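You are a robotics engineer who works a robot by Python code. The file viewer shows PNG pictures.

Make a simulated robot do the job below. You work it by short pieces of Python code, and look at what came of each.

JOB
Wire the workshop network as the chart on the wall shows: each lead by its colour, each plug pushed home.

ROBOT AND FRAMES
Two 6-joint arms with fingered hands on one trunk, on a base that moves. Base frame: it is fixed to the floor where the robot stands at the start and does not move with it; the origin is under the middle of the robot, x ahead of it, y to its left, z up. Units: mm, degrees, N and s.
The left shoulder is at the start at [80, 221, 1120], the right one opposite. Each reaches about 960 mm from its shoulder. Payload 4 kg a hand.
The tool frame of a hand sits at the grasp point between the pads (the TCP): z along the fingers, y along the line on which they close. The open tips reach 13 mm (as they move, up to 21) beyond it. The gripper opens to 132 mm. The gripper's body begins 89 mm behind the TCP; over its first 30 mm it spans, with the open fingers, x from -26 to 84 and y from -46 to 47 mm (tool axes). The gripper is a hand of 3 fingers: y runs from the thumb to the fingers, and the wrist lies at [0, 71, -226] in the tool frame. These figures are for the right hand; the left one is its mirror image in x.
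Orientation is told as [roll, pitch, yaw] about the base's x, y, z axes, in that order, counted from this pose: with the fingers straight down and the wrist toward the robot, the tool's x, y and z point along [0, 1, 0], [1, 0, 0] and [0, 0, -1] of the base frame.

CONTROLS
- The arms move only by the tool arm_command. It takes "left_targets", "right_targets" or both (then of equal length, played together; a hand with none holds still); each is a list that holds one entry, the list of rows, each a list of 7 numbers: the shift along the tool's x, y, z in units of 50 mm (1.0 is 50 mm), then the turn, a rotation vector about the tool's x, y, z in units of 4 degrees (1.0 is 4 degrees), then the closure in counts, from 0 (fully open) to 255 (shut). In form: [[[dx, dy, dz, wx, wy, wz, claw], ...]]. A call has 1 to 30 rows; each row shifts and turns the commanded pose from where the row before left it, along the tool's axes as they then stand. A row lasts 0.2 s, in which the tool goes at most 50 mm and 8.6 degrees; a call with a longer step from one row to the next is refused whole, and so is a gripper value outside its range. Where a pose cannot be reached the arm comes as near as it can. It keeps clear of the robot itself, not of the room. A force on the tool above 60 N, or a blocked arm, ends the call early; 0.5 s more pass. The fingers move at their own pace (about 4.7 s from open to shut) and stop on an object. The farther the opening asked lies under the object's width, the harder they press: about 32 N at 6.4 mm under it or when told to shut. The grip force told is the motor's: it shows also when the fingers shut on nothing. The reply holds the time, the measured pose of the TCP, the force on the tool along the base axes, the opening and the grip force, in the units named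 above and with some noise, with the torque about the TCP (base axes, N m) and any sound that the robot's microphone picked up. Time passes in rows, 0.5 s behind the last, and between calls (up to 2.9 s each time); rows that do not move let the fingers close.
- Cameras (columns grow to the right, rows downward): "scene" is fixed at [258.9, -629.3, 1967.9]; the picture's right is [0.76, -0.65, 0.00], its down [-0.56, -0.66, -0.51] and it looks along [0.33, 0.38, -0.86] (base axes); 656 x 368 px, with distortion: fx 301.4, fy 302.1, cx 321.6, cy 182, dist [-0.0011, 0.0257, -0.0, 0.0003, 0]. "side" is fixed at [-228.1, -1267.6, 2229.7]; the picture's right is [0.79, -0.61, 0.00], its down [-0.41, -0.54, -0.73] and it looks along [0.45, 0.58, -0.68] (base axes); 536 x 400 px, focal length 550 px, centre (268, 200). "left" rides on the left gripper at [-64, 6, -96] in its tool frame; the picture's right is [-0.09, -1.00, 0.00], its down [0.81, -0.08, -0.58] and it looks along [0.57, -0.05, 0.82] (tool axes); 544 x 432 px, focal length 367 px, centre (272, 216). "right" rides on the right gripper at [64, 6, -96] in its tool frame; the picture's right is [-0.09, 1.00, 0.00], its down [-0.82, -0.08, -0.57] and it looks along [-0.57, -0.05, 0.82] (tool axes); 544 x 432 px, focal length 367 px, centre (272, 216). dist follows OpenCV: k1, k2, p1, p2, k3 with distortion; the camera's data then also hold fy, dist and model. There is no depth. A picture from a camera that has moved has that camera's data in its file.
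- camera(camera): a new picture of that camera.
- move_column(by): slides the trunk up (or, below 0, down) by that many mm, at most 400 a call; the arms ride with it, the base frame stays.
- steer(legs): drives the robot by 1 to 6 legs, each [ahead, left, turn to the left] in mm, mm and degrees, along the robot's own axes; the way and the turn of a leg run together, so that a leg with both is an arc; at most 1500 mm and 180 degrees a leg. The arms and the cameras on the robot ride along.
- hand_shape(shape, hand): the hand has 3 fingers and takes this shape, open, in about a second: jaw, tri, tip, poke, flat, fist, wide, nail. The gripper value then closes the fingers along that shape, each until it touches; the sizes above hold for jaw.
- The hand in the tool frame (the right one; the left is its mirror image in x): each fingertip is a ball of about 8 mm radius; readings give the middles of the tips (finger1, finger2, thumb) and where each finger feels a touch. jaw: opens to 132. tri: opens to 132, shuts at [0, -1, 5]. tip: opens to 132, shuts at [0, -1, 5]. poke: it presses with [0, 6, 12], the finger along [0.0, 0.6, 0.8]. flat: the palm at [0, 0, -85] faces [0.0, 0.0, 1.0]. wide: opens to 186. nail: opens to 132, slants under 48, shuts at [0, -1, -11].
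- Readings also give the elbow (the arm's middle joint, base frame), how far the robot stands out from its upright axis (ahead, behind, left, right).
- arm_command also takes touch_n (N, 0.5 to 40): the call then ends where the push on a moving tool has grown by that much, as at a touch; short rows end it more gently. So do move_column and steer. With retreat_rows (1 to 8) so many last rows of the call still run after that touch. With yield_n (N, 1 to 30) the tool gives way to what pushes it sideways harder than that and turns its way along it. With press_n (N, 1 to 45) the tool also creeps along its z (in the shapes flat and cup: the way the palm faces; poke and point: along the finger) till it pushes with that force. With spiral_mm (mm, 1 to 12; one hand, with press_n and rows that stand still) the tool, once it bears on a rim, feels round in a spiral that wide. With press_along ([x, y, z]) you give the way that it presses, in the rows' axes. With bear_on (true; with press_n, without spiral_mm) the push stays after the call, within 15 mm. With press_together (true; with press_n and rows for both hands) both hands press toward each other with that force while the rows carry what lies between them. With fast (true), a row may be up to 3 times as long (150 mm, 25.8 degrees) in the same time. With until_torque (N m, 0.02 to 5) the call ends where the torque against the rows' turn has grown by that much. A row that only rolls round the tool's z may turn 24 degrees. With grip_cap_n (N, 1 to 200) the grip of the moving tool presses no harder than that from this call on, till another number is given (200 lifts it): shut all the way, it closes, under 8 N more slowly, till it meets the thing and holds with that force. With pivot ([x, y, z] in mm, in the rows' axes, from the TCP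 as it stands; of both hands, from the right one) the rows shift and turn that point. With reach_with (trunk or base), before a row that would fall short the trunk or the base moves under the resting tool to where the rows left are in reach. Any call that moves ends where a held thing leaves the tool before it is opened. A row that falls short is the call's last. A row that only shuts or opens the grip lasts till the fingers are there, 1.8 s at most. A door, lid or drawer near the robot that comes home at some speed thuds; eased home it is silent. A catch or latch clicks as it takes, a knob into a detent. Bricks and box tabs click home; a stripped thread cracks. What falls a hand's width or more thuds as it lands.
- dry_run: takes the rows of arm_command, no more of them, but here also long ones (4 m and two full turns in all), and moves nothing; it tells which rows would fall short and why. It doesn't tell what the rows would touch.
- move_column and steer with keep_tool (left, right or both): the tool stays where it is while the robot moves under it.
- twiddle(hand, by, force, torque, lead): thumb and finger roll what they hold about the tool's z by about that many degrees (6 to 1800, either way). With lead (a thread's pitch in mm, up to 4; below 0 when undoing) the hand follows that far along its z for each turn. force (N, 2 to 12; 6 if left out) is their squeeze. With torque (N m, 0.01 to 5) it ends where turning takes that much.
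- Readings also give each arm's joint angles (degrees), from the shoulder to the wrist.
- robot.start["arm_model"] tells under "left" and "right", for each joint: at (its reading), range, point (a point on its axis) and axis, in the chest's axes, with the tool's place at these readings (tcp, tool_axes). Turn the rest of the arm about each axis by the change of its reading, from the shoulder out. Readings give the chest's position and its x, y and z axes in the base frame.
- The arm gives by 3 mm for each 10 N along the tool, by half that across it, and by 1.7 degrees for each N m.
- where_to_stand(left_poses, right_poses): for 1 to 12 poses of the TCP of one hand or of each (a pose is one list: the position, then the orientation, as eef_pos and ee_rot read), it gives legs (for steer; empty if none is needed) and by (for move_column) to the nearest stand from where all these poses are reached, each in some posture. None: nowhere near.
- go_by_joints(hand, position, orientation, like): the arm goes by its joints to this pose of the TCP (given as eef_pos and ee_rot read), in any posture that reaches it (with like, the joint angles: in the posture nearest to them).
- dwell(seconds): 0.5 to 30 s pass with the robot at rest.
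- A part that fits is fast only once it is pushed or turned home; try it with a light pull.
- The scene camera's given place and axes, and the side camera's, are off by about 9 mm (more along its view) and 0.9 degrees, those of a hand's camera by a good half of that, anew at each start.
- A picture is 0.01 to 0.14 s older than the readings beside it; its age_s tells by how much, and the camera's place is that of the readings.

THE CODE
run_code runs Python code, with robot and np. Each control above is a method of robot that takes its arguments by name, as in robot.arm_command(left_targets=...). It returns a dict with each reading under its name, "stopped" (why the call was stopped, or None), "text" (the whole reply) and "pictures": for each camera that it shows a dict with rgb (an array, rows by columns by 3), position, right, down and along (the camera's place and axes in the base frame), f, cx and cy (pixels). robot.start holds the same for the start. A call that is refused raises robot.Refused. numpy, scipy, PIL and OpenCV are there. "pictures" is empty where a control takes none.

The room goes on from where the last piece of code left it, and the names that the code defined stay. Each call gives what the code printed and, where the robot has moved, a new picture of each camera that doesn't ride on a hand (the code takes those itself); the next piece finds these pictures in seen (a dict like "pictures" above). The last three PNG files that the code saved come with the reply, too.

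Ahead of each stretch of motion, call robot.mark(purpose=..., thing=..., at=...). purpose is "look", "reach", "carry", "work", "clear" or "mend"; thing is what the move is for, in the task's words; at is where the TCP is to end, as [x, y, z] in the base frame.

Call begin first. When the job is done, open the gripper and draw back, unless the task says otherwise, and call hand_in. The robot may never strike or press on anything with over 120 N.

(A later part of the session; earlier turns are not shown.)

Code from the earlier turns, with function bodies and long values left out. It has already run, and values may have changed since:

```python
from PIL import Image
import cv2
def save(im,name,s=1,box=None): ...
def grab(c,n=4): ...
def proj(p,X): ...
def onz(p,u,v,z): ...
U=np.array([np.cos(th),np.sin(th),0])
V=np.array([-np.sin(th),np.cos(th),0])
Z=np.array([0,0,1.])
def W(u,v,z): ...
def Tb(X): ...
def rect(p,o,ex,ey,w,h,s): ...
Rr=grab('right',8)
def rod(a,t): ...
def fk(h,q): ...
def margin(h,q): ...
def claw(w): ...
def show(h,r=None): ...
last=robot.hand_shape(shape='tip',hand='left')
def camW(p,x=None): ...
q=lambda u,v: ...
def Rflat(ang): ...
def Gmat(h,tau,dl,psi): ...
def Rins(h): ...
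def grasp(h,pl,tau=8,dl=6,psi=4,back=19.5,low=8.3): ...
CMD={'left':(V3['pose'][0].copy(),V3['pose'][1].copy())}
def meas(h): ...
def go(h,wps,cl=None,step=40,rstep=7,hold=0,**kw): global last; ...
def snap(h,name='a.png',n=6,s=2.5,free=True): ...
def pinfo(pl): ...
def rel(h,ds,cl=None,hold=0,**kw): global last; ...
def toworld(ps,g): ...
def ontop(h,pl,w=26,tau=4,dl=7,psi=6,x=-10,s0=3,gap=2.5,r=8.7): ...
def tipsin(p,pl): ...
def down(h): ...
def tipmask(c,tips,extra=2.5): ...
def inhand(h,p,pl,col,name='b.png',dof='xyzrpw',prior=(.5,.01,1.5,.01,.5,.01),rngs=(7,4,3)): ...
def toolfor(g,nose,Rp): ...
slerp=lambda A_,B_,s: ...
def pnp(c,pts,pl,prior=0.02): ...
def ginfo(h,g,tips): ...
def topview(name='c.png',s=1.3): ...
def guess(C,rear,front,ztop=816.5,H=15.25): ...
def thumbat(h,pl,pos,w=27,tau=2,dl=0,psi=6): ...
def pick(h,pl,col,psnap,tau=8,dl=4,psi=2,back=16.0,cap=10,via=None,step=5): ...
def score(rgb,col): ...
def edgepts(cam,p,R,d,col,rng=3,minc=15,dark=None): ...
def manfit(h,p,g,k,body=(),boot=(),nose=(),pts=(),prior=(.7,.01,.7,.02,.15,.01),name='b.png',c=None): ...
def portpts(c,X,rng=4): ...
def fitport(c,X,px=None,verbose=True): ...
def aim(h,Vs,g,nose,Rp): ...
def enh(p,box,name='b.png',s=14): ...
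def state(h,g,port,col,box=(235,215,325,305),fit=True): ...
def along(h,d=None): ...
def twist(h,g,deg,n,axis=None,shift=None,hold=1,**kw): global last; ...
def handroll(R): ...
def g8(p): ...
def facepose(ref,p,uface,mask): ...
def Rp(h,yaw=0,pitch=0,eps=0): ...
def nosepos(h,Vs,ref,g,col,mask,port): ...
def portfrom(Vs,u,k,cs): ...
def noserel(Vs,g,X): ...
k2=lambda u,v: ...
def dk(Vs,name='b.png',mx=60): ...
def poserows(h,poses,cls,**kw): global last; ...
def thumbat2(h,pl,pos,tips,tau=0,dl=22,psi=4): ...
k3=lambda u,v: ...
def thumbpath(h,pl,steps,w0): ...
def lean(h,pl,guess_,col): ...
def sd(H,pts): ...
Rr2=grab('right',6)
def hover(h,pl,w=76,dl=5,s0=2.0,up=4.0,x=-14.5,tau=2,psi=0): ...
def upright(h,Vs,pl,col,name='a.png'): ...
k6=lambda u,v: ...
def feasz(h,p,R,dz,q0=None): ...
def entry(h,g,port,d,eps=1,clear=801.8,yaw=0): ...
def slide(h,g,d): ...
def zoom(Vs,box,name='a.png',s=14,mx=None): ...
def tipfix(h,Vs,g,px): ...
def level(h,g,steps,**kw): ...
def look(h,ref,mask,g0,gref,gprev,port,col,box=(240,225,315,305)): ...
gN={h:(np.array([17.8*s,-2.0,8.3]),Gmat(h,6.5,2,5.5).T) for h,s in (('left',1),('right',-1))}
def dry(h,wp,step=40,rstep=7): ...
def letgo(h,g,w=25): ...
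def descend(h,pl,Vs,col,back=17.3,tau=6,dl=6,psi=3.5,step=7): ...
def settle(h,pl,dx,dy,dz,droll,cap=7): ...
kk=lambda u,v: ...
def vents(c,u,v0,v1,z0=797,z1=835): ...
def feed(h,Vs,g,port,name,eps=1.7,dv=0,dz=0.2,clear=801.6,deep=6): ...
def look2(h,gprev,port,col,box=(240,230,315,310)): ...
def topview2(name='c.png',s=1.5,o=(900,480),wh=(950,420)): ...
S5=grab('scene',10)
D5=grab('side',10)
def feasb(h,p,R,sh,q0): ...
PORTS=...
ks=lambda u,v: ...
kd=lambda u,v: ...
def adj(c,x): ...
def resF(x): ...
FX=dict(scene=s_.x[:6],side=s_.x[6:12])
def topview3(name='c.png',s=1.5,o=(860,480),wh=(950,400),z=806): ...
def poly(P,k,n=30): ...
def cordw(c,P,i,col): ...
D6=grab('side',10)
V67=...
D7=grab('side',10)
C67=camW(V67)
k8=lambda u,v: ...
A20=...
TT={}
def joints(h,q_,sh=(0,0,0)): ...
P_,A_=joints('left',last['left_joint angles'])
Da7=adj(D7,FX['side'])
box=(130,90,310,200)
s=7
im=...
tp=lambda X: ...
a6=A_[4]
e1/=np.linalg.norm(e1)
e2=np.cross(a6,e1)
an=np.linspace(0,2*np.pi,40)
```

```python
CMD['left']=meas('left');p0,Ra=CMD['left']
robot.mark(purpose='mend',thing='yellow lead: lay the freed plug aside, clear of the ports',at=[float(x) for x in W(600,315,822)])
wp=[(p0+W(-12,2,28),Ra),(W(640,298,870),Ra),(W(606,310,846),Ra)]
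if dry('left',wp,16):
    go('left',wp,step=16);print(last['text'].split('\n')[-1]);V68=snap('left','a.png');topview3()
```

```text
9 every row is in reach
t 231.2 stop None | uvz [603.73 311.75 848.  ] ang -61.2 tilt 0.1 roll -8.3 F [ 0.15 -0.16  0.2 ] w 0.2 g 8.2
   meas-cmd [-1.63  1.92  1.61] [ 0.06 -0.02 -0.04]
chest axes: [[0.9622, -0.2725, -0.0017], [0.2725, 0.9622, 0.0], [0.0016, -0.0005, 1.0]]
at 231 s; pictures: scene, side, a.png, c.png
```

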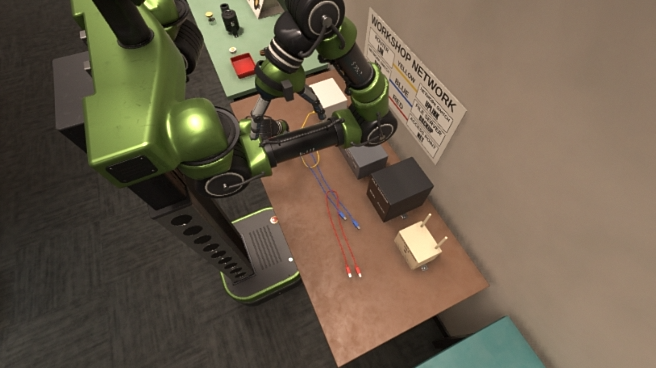

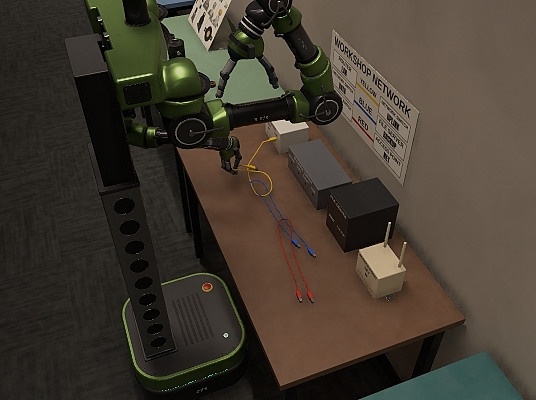

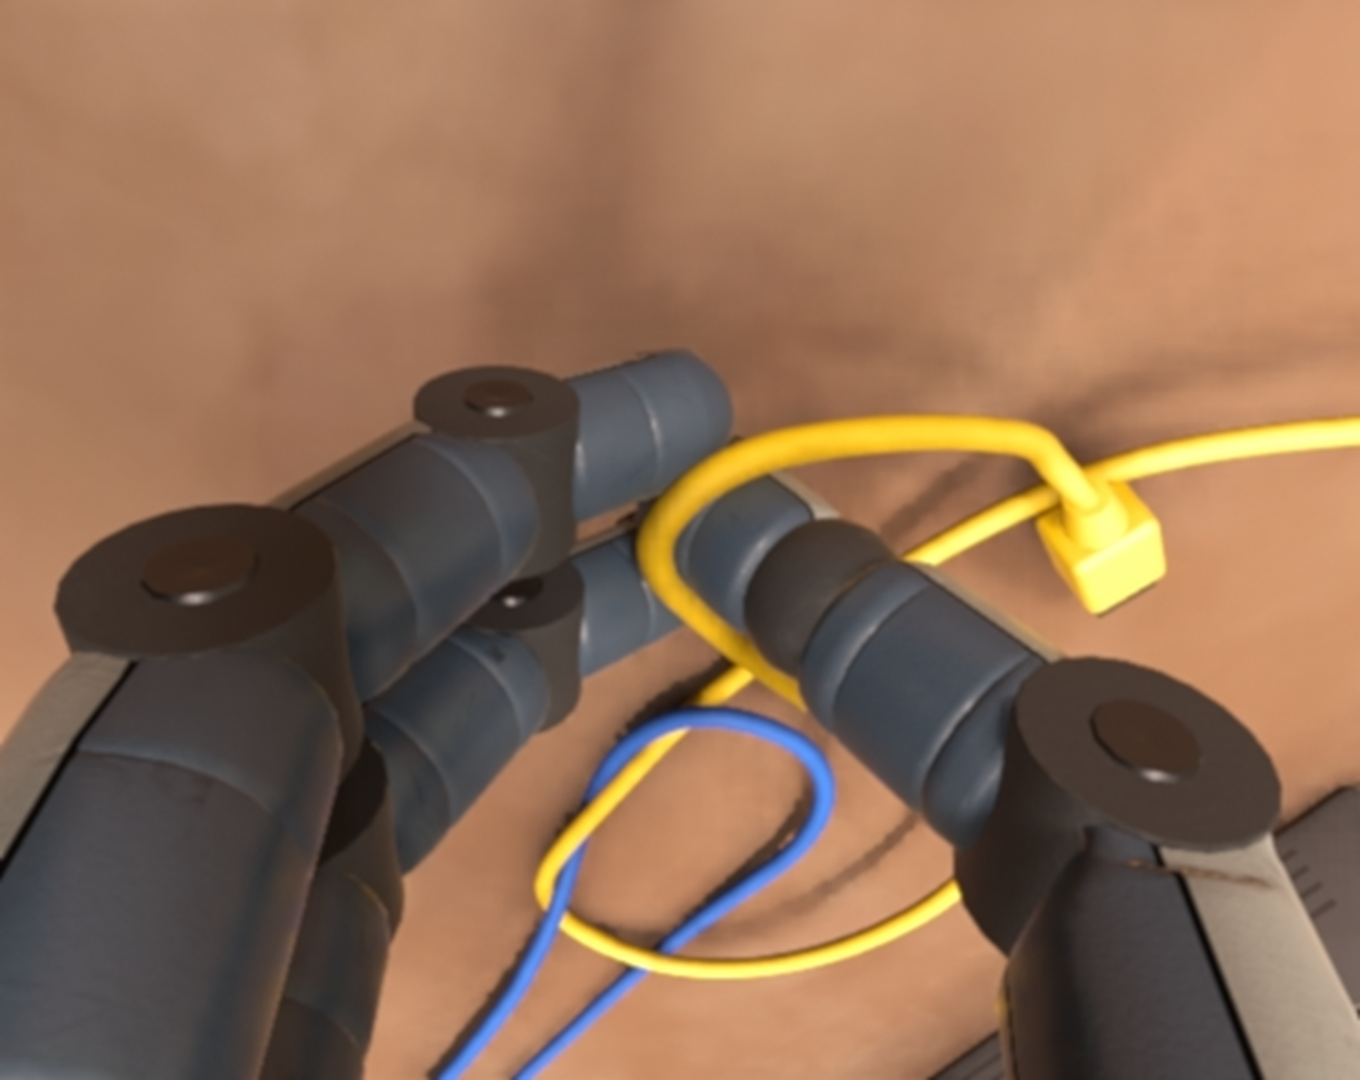

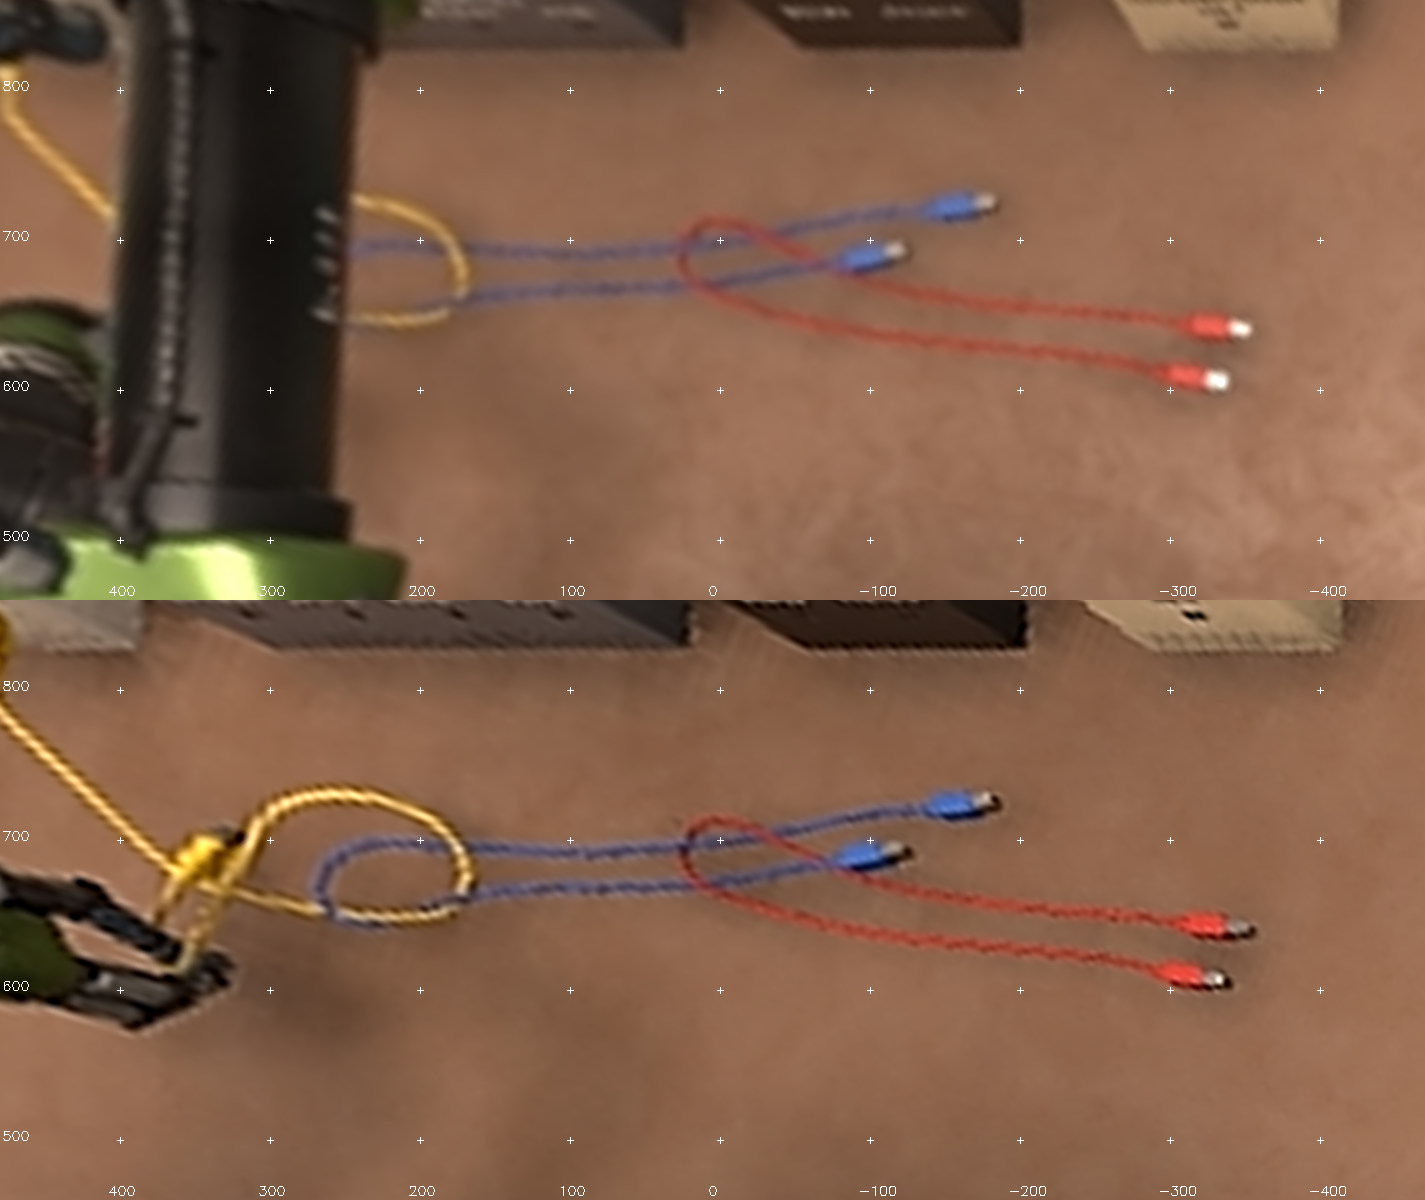

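```python
p0,Ra=CMD['left']
go('left',[(p0+W(-8,0,-26),Ra)],step=8)
robot.mark(purpose='clear',thing='yellow lead',at=[float(x) for x in W(610,310,880)])
rel('left',[0*Z,0*Z,1*Z,W(1,0,5),W(3,0,10),W(3,0,14),W(3,0,14),W(2,0,8)],cl=claw(24));print(last['text'].split('\n')[-1])
V69=snap('left','a.png');topview3()
```

```text
t 232.6 stop None | uvz [596.89 310.92 821.8 ] ang -61.2 tilt 0.1 roll -8.3 F [ 0.21 -0.36 -0.6 ] w 0.2 g 8.7
   meas-cmd [-0.59  1.37  1.48] [ 0.11 -0.04  0.02]
t 235.4 stop None | uvz [607.9  310.98 873.7 ] ang -61.2 tilt 0.1 roll -8.3 F [ 0.55 -0.47 -0.6 ] w 25.7 g 0.2
   meas-cmd [-1.44  1.04  0.88]
chest axes: [[0.9622, -0.2725, -0.0017], [0.2725, 0.9622, 0.0], [0.0016, -0.0005, 1.0]]
at 235 s; pictures: scene, side, a.png, c.png
```

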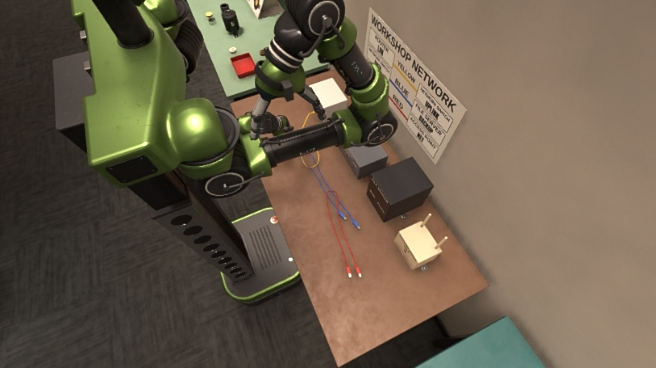

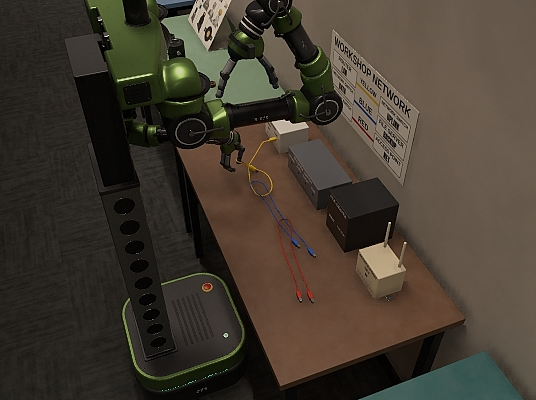

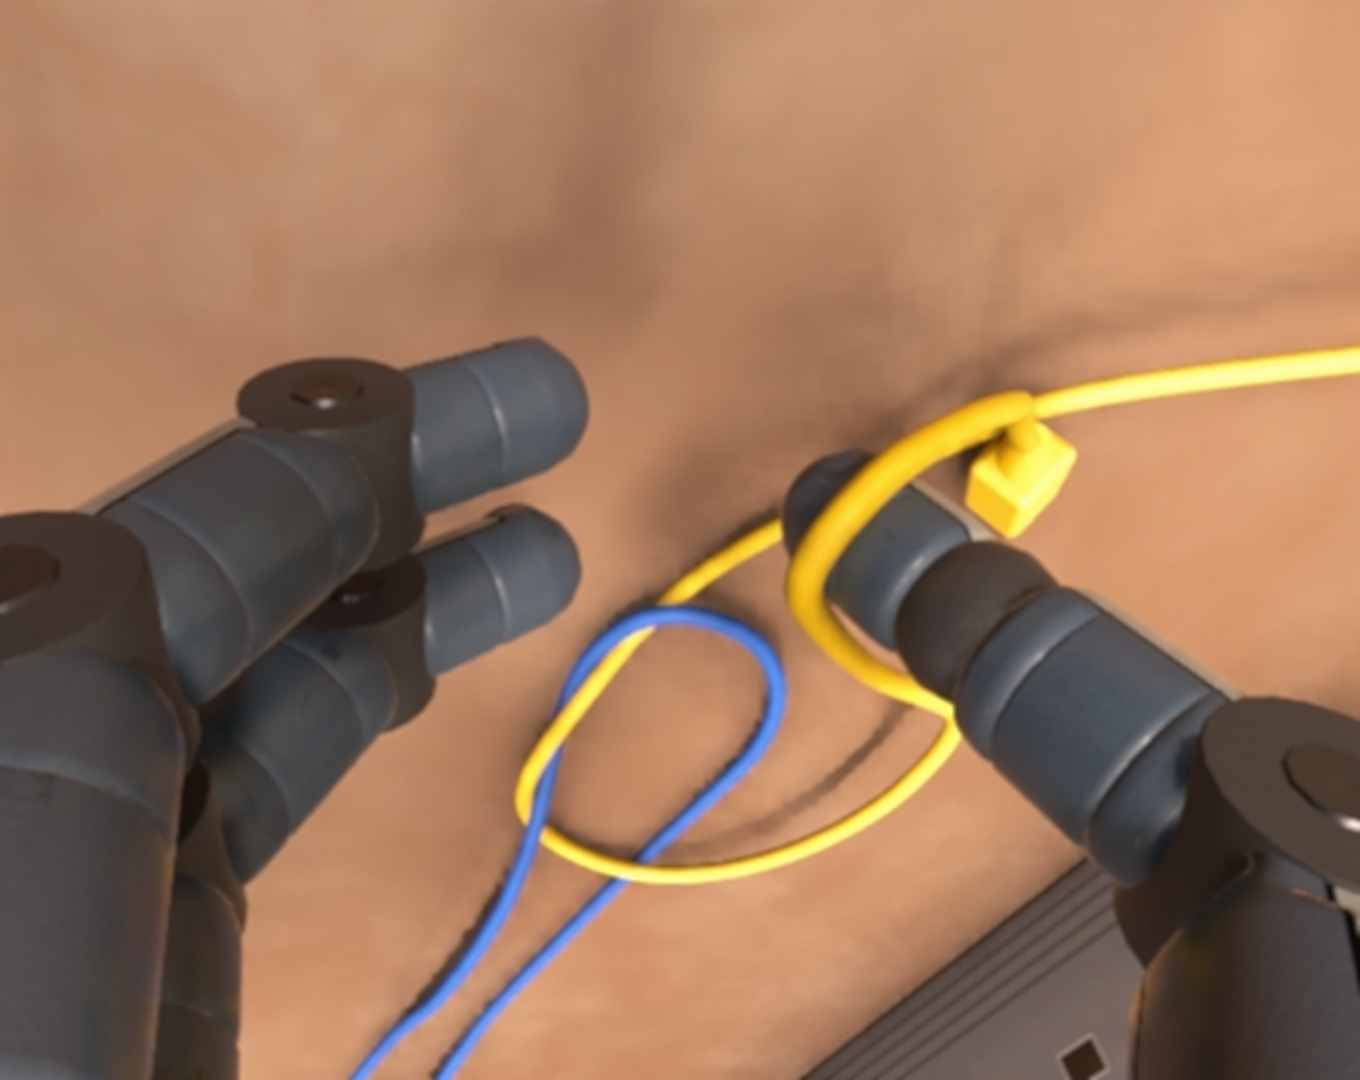

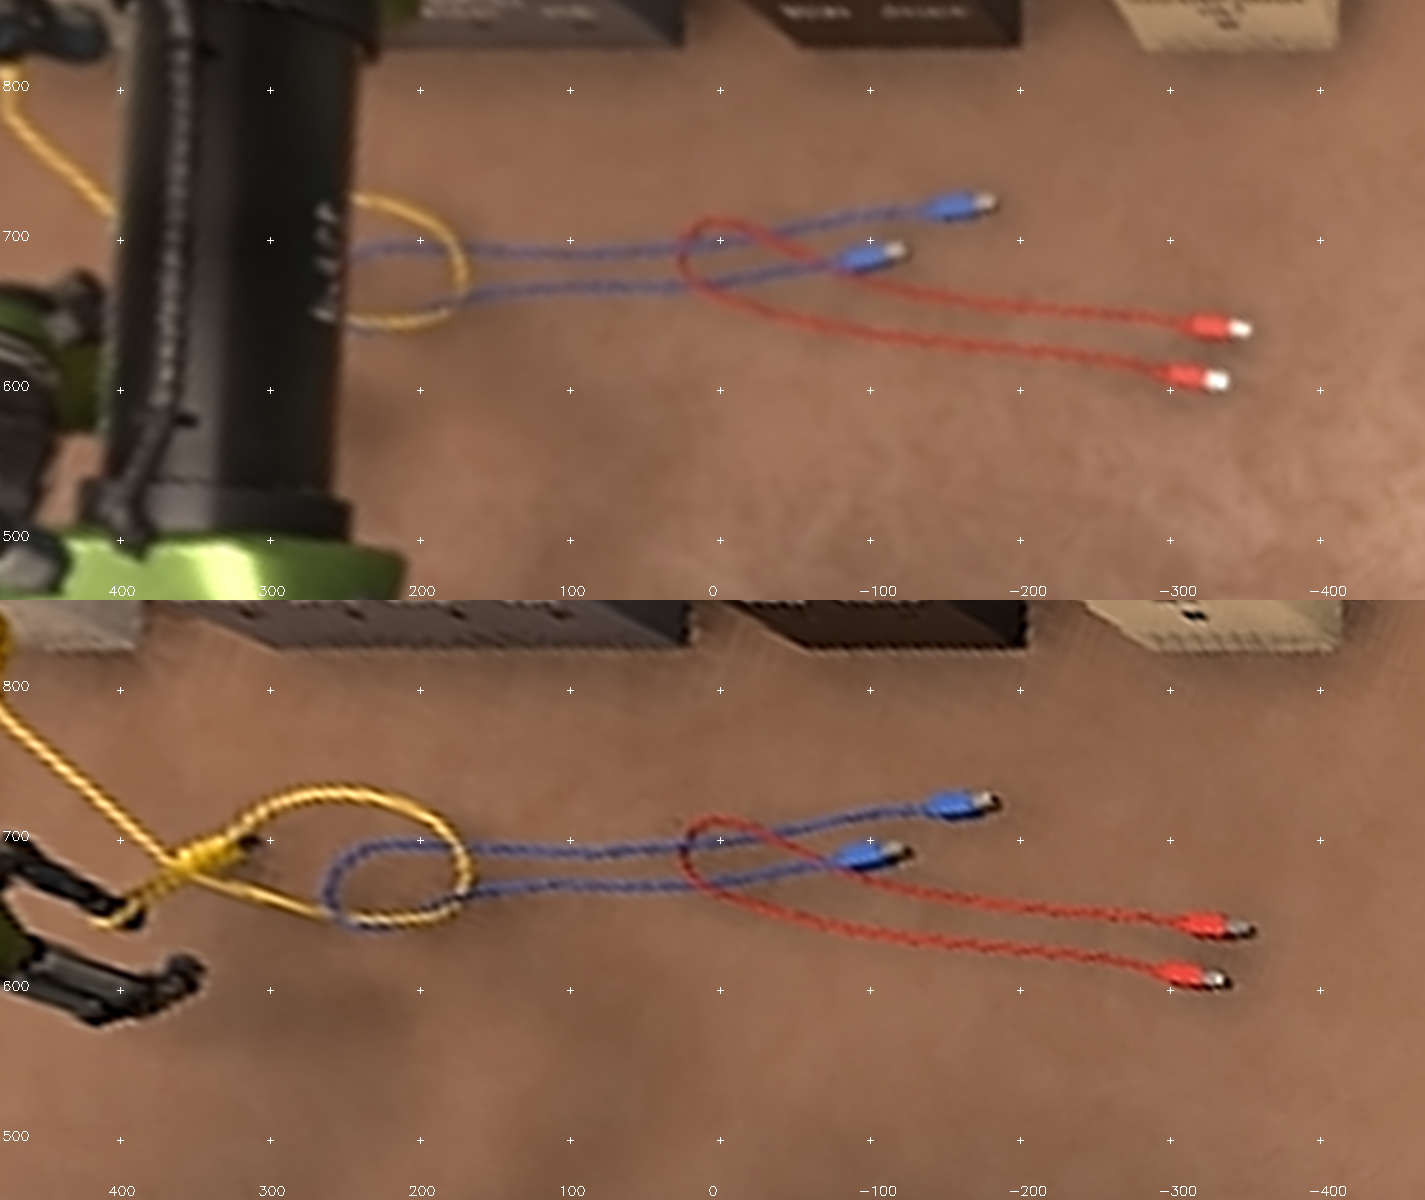

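```python
p0,Ra=CMD['left'];th=p0+Ra@np.array([0,-21.5,4.2]);R2=Rflat(-61)@Gmat('left',0,38,0);at=lambda X,R:(X-R@np.array([0,-21.5,4.2]),R)
wp=[at(th+W(-3,0,-32),R2),at(th+W(12,2,-20),R2),at(th+W(22,0,12),R2),at(th+W(24,-4,34),R2)]
if dry('left',wp,11,7):
    go('left',wp,step=11);print(last['text'].split('\n')[-1])
    V70=snap('left','a.png');topview3()
```

```text
14 every row is in reach
t 238.6 stop None | uvz [633.36 308.23 897.4 ] ang -61.1 tilt 0.0 roll -37.7 F [0.25 0.59 0.5 ] w 25.7 g 0.1
   meas-cmd [-2.36  1.03  1.7 ] [-0.14  0.22 -0.11]
chest axes: [[0.9622, -0.2724, -0.0017], [0.2724, 0.9622, -0.0001], [0.0016, -0.0004, 1.0]]
at 239 s; pictures: scene, side, a.png, c.png
```

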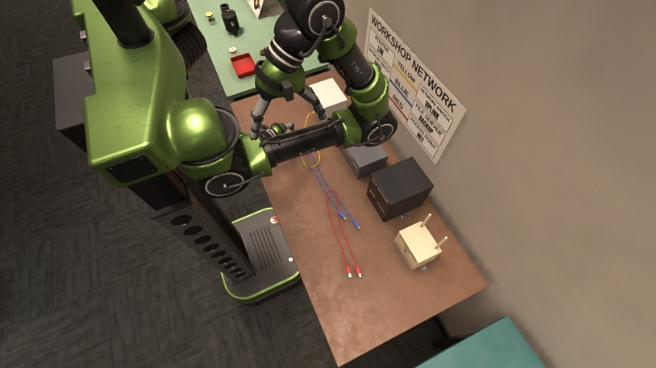

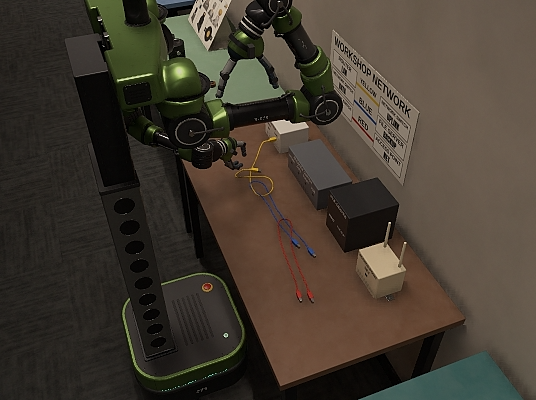

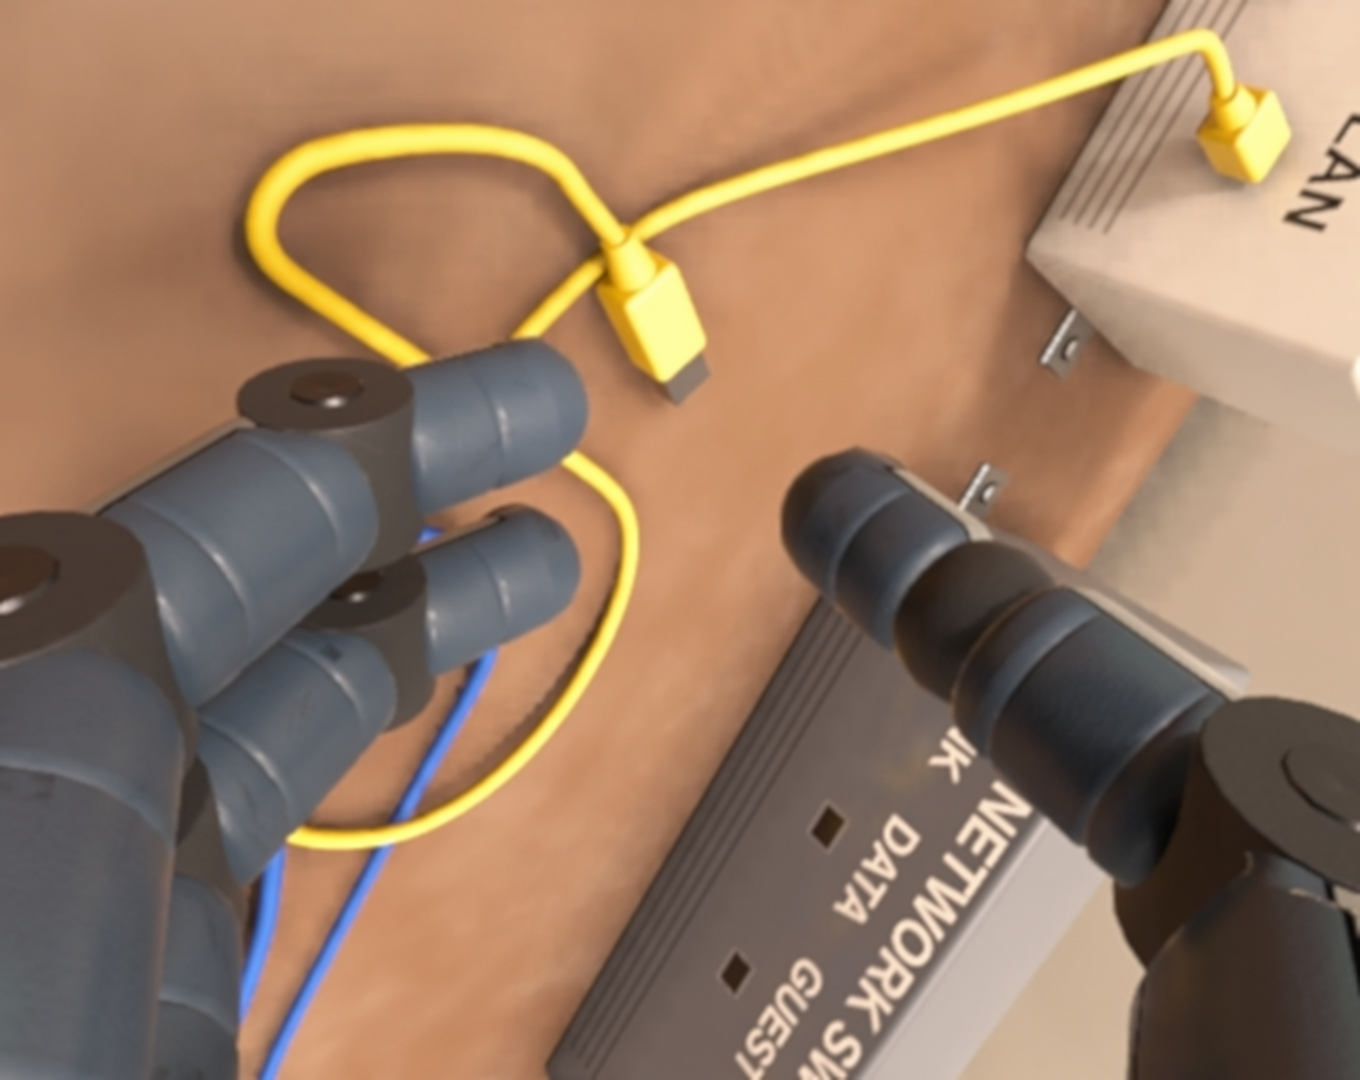

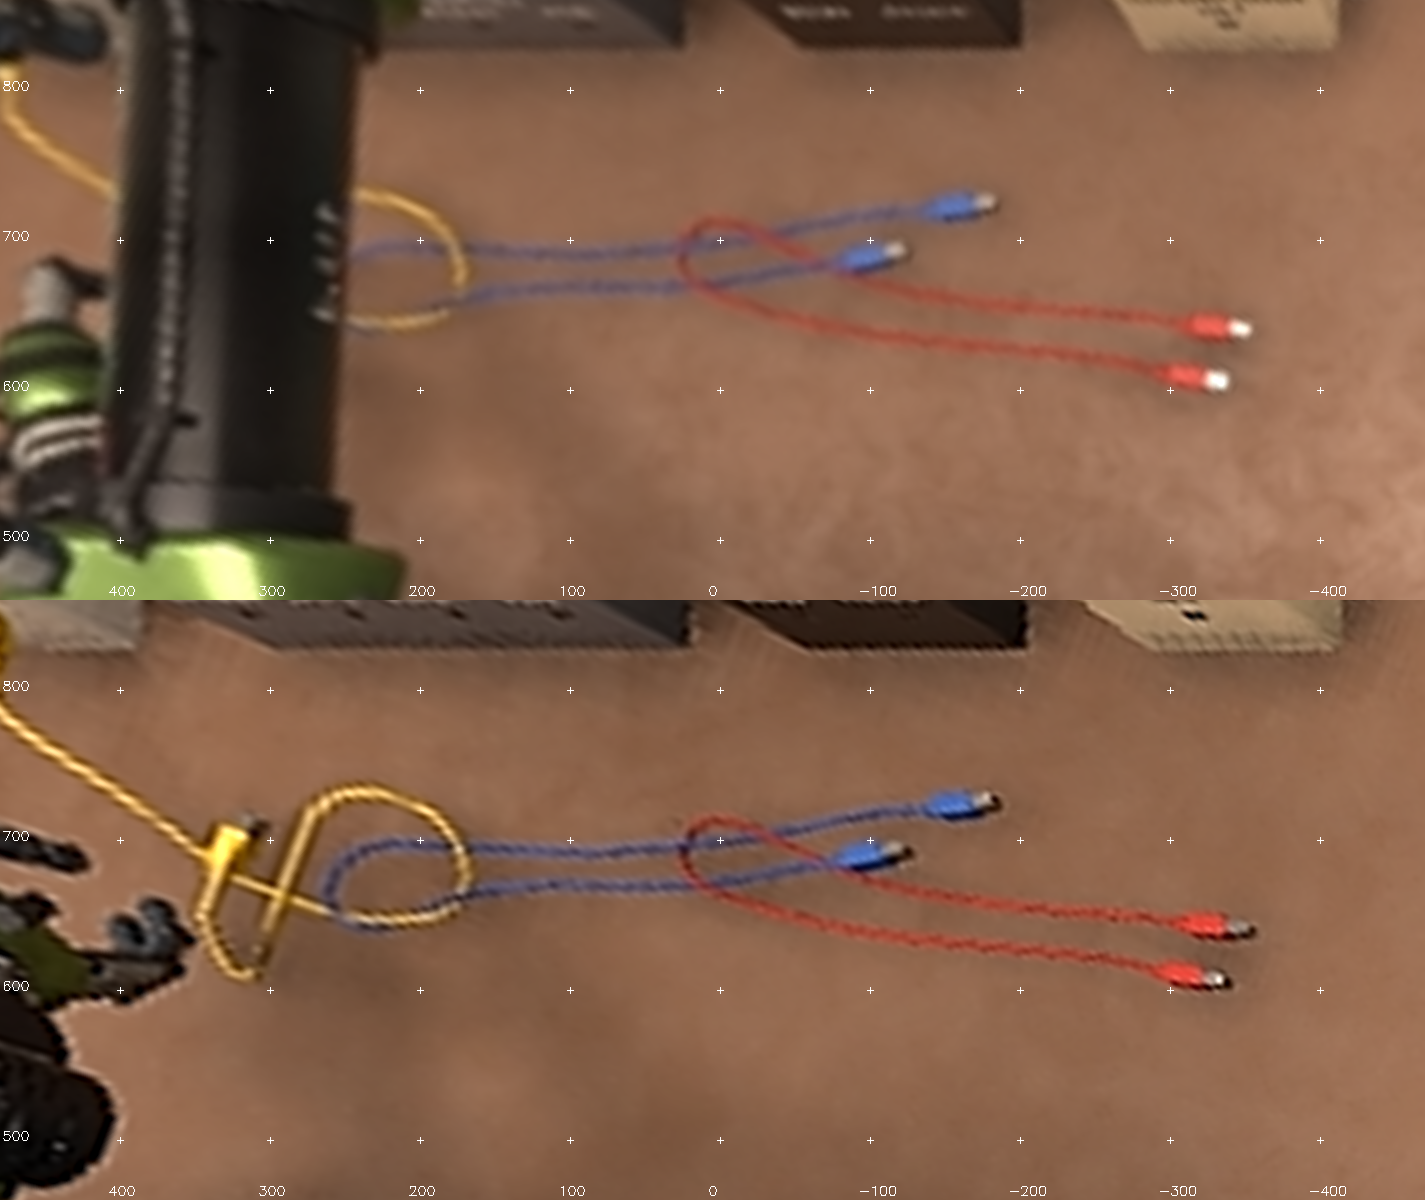

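```python
P2=(W(691,-108,808.4),Rflat(-80));gp,gR,_=grasp('left',P2,5,0,3,15,9)
robot.mark(purpose='reach',thing='blue lead: plug lying across the red lead',at=[float(x) for x in gp])
last=robot.steer(legs=[[-2,-200,0]]);show('left');print(last['robot x, y, heading'],Tb(last['chest position']));CMD['left']=meas('left')
p0,Ra=CMD['left'];wp=[(W(680,-30,880),slerp(Ra,gR,.8)),(gp+32*Z+W(0,12,0),gR)]
if dry('left',wp,35):
    go('left',wp,step=35);V71=snap('left','a.png');topview3()
```

```text
t 240.8 stop None | uvz [633.19 109.8  897.  ] ang -61.1 tilt -0.2 roll -37.9 F [ 0.55 -0.47  0.5 ] w 25.7 g 0.0
[244.1, -149.8, -15.5] [ 280.88  -78.49 1411.6 ]
8 every row is in reach
t 242.9 stop None | uvz [688.19 -79.68 846.8 ] ang -83.1 tilt 4.8 roll -0.2 F [-0.15 -0.56  0.4 ] w 25.7 g 0.0
   meas-cmd [0.44 0.87 0.08] [ 0.15 -0.19 -0.07]
at 243 s; pictures: scene, side, a.png, c.png
```

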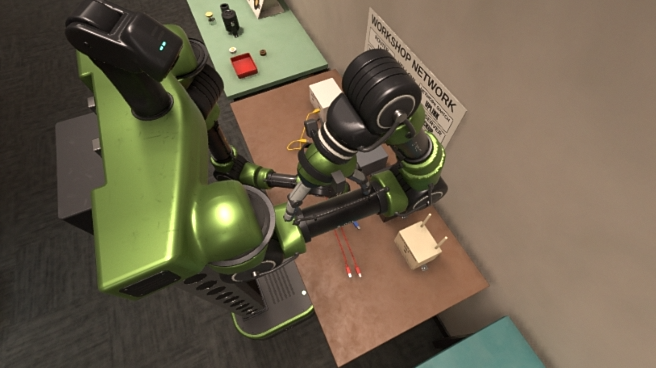

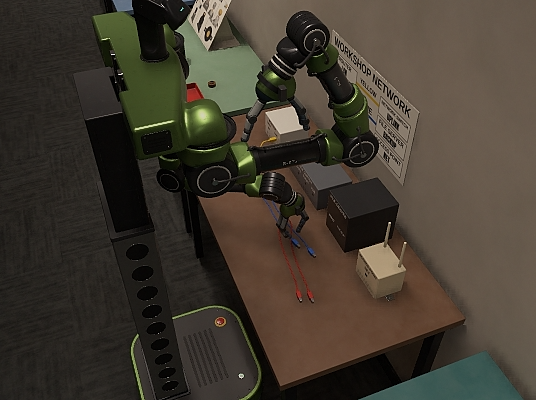

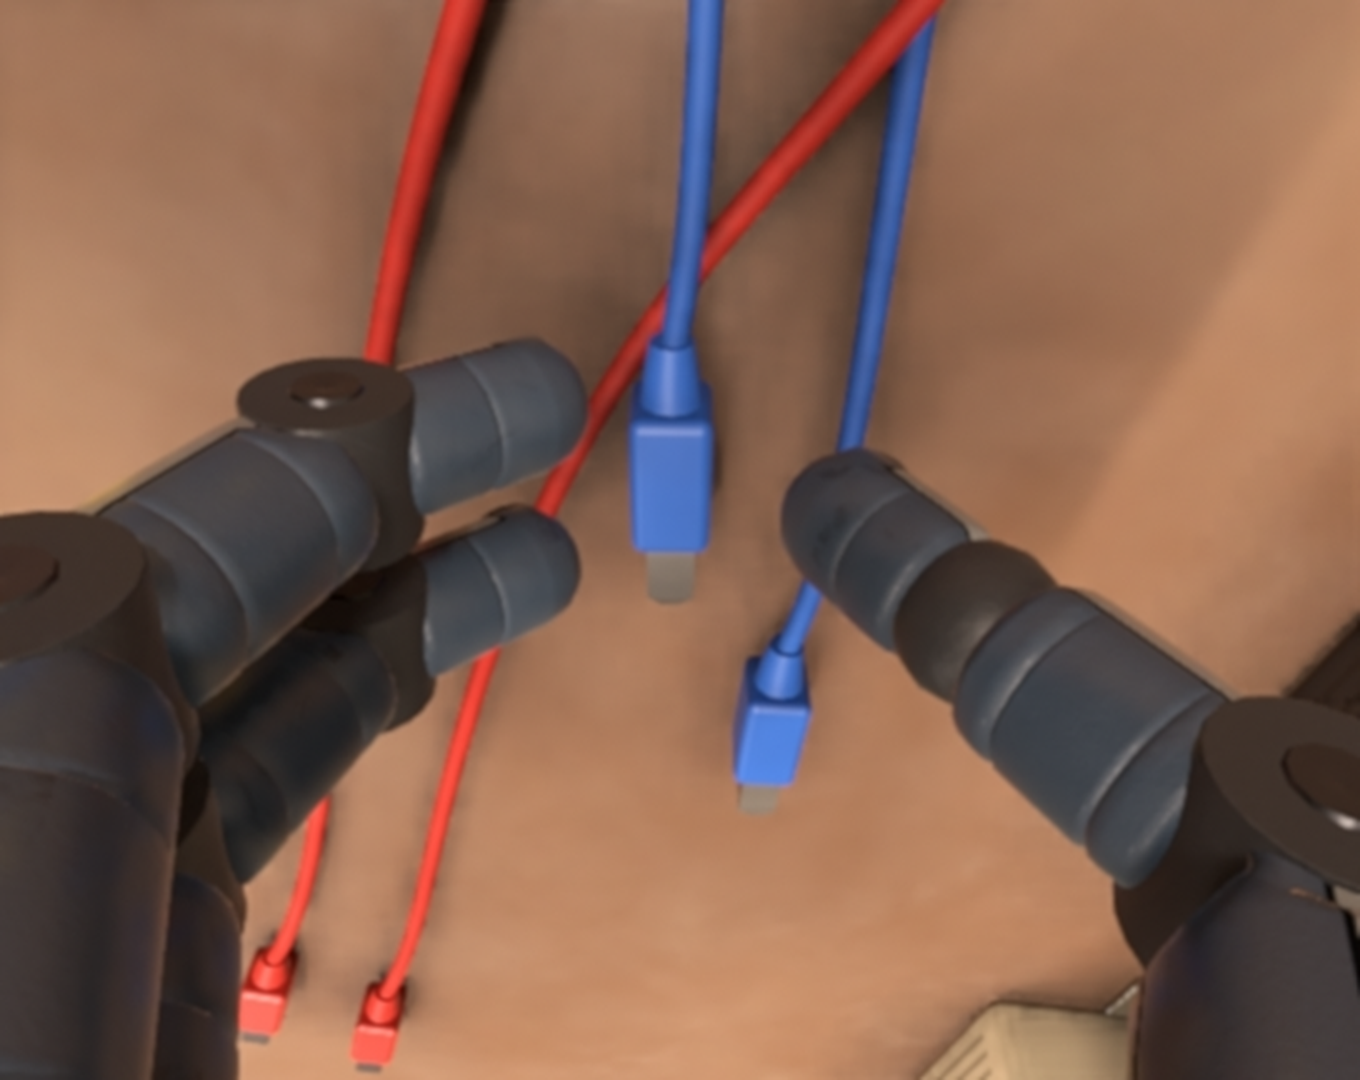

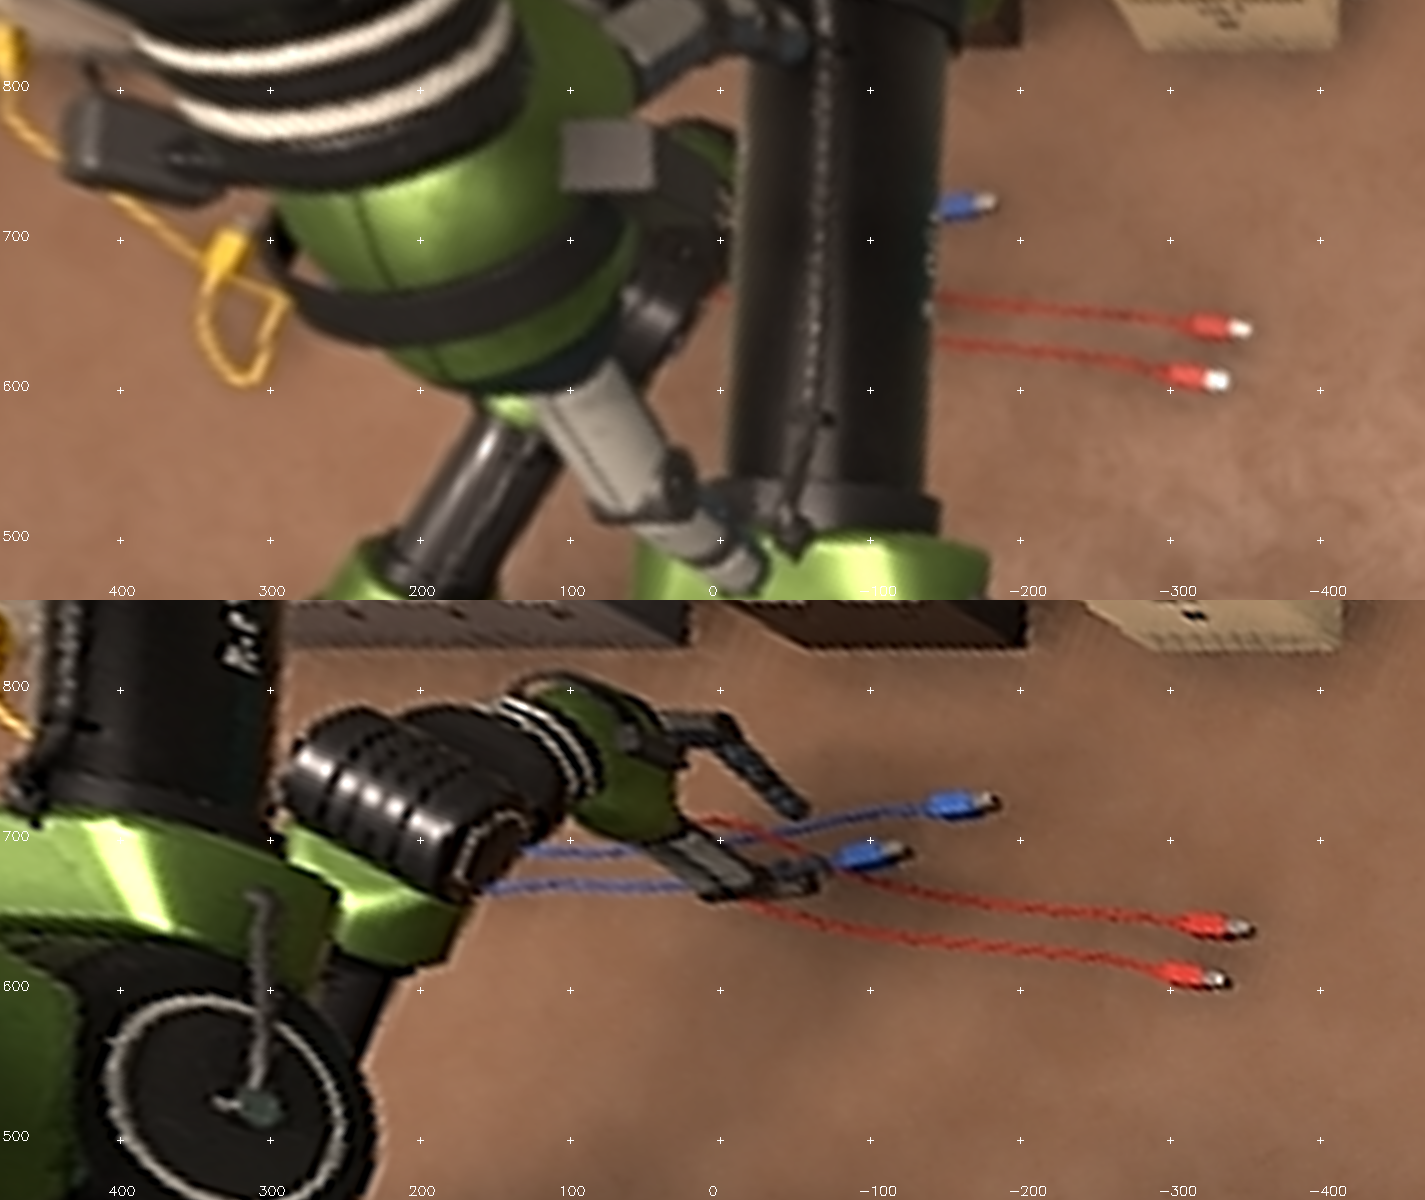

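```python
Rr3=grab('right',8);save(Rr3['rgb'],'a.png',2)
save(np.hstack([Rr2['rgb'][0:50,310:385],Rr['rgb'][0:50,310:385]]),'b.png',9)
ims=[]
for c_,k in ((S5,'scene'),(D5,'side'),(D6,'side'),(D7,'side')):
    ims.append(rect(adj(c_,FX[k]),W(740,50,805),-V,-U,130,100,5)*(1 if k=='scene' else 1.5))
save(np.vstack([np.hstack(ims[:2]),np.hstack(ims[2:])]).clip(0,255),'c.png')
C71=camW(V71)
print([Tb(onz(C71,*q(*x),803.5)).round(0)[:2].tolist() for x in [(920,10),(720,240),(640,330),(590,420),(545,500),(485,660),(440,830),(410,950)]])
print([Tb(onz(C71,*q(*x),803.5)).round(0)[:2].tolist() for x in [(465,5),(415,190),(380,350),(318,810)]])
print([Tb(onz(C71,*q(*x),803.5)).round(0)[:2].tolist() for x in [(915,50),(880,260),(852,440),(810,590)]])
print(Tb(onz(C71,*q(988,1003),800.8)))
```

```text
[[708.0, -28.0], [690.0, -61.0], [681.0, -78.0], [676.0, -95.0], [671.0, -114.0], [663.0, -157.0], [657.0, -222.0], [651.0, -286.0]]
[[652.0, -39.0], [647.0, -63.0], [642.0, -90.0], [627.0, -219.0]]
[[709.0, -32.0], [714.0, -59.0], [720.0, -90.0], [723.0, -124.0]]
[ 830.87 -285.53  800.8 ]
at 243 s; pictures: a.png, b.png, c.png
```

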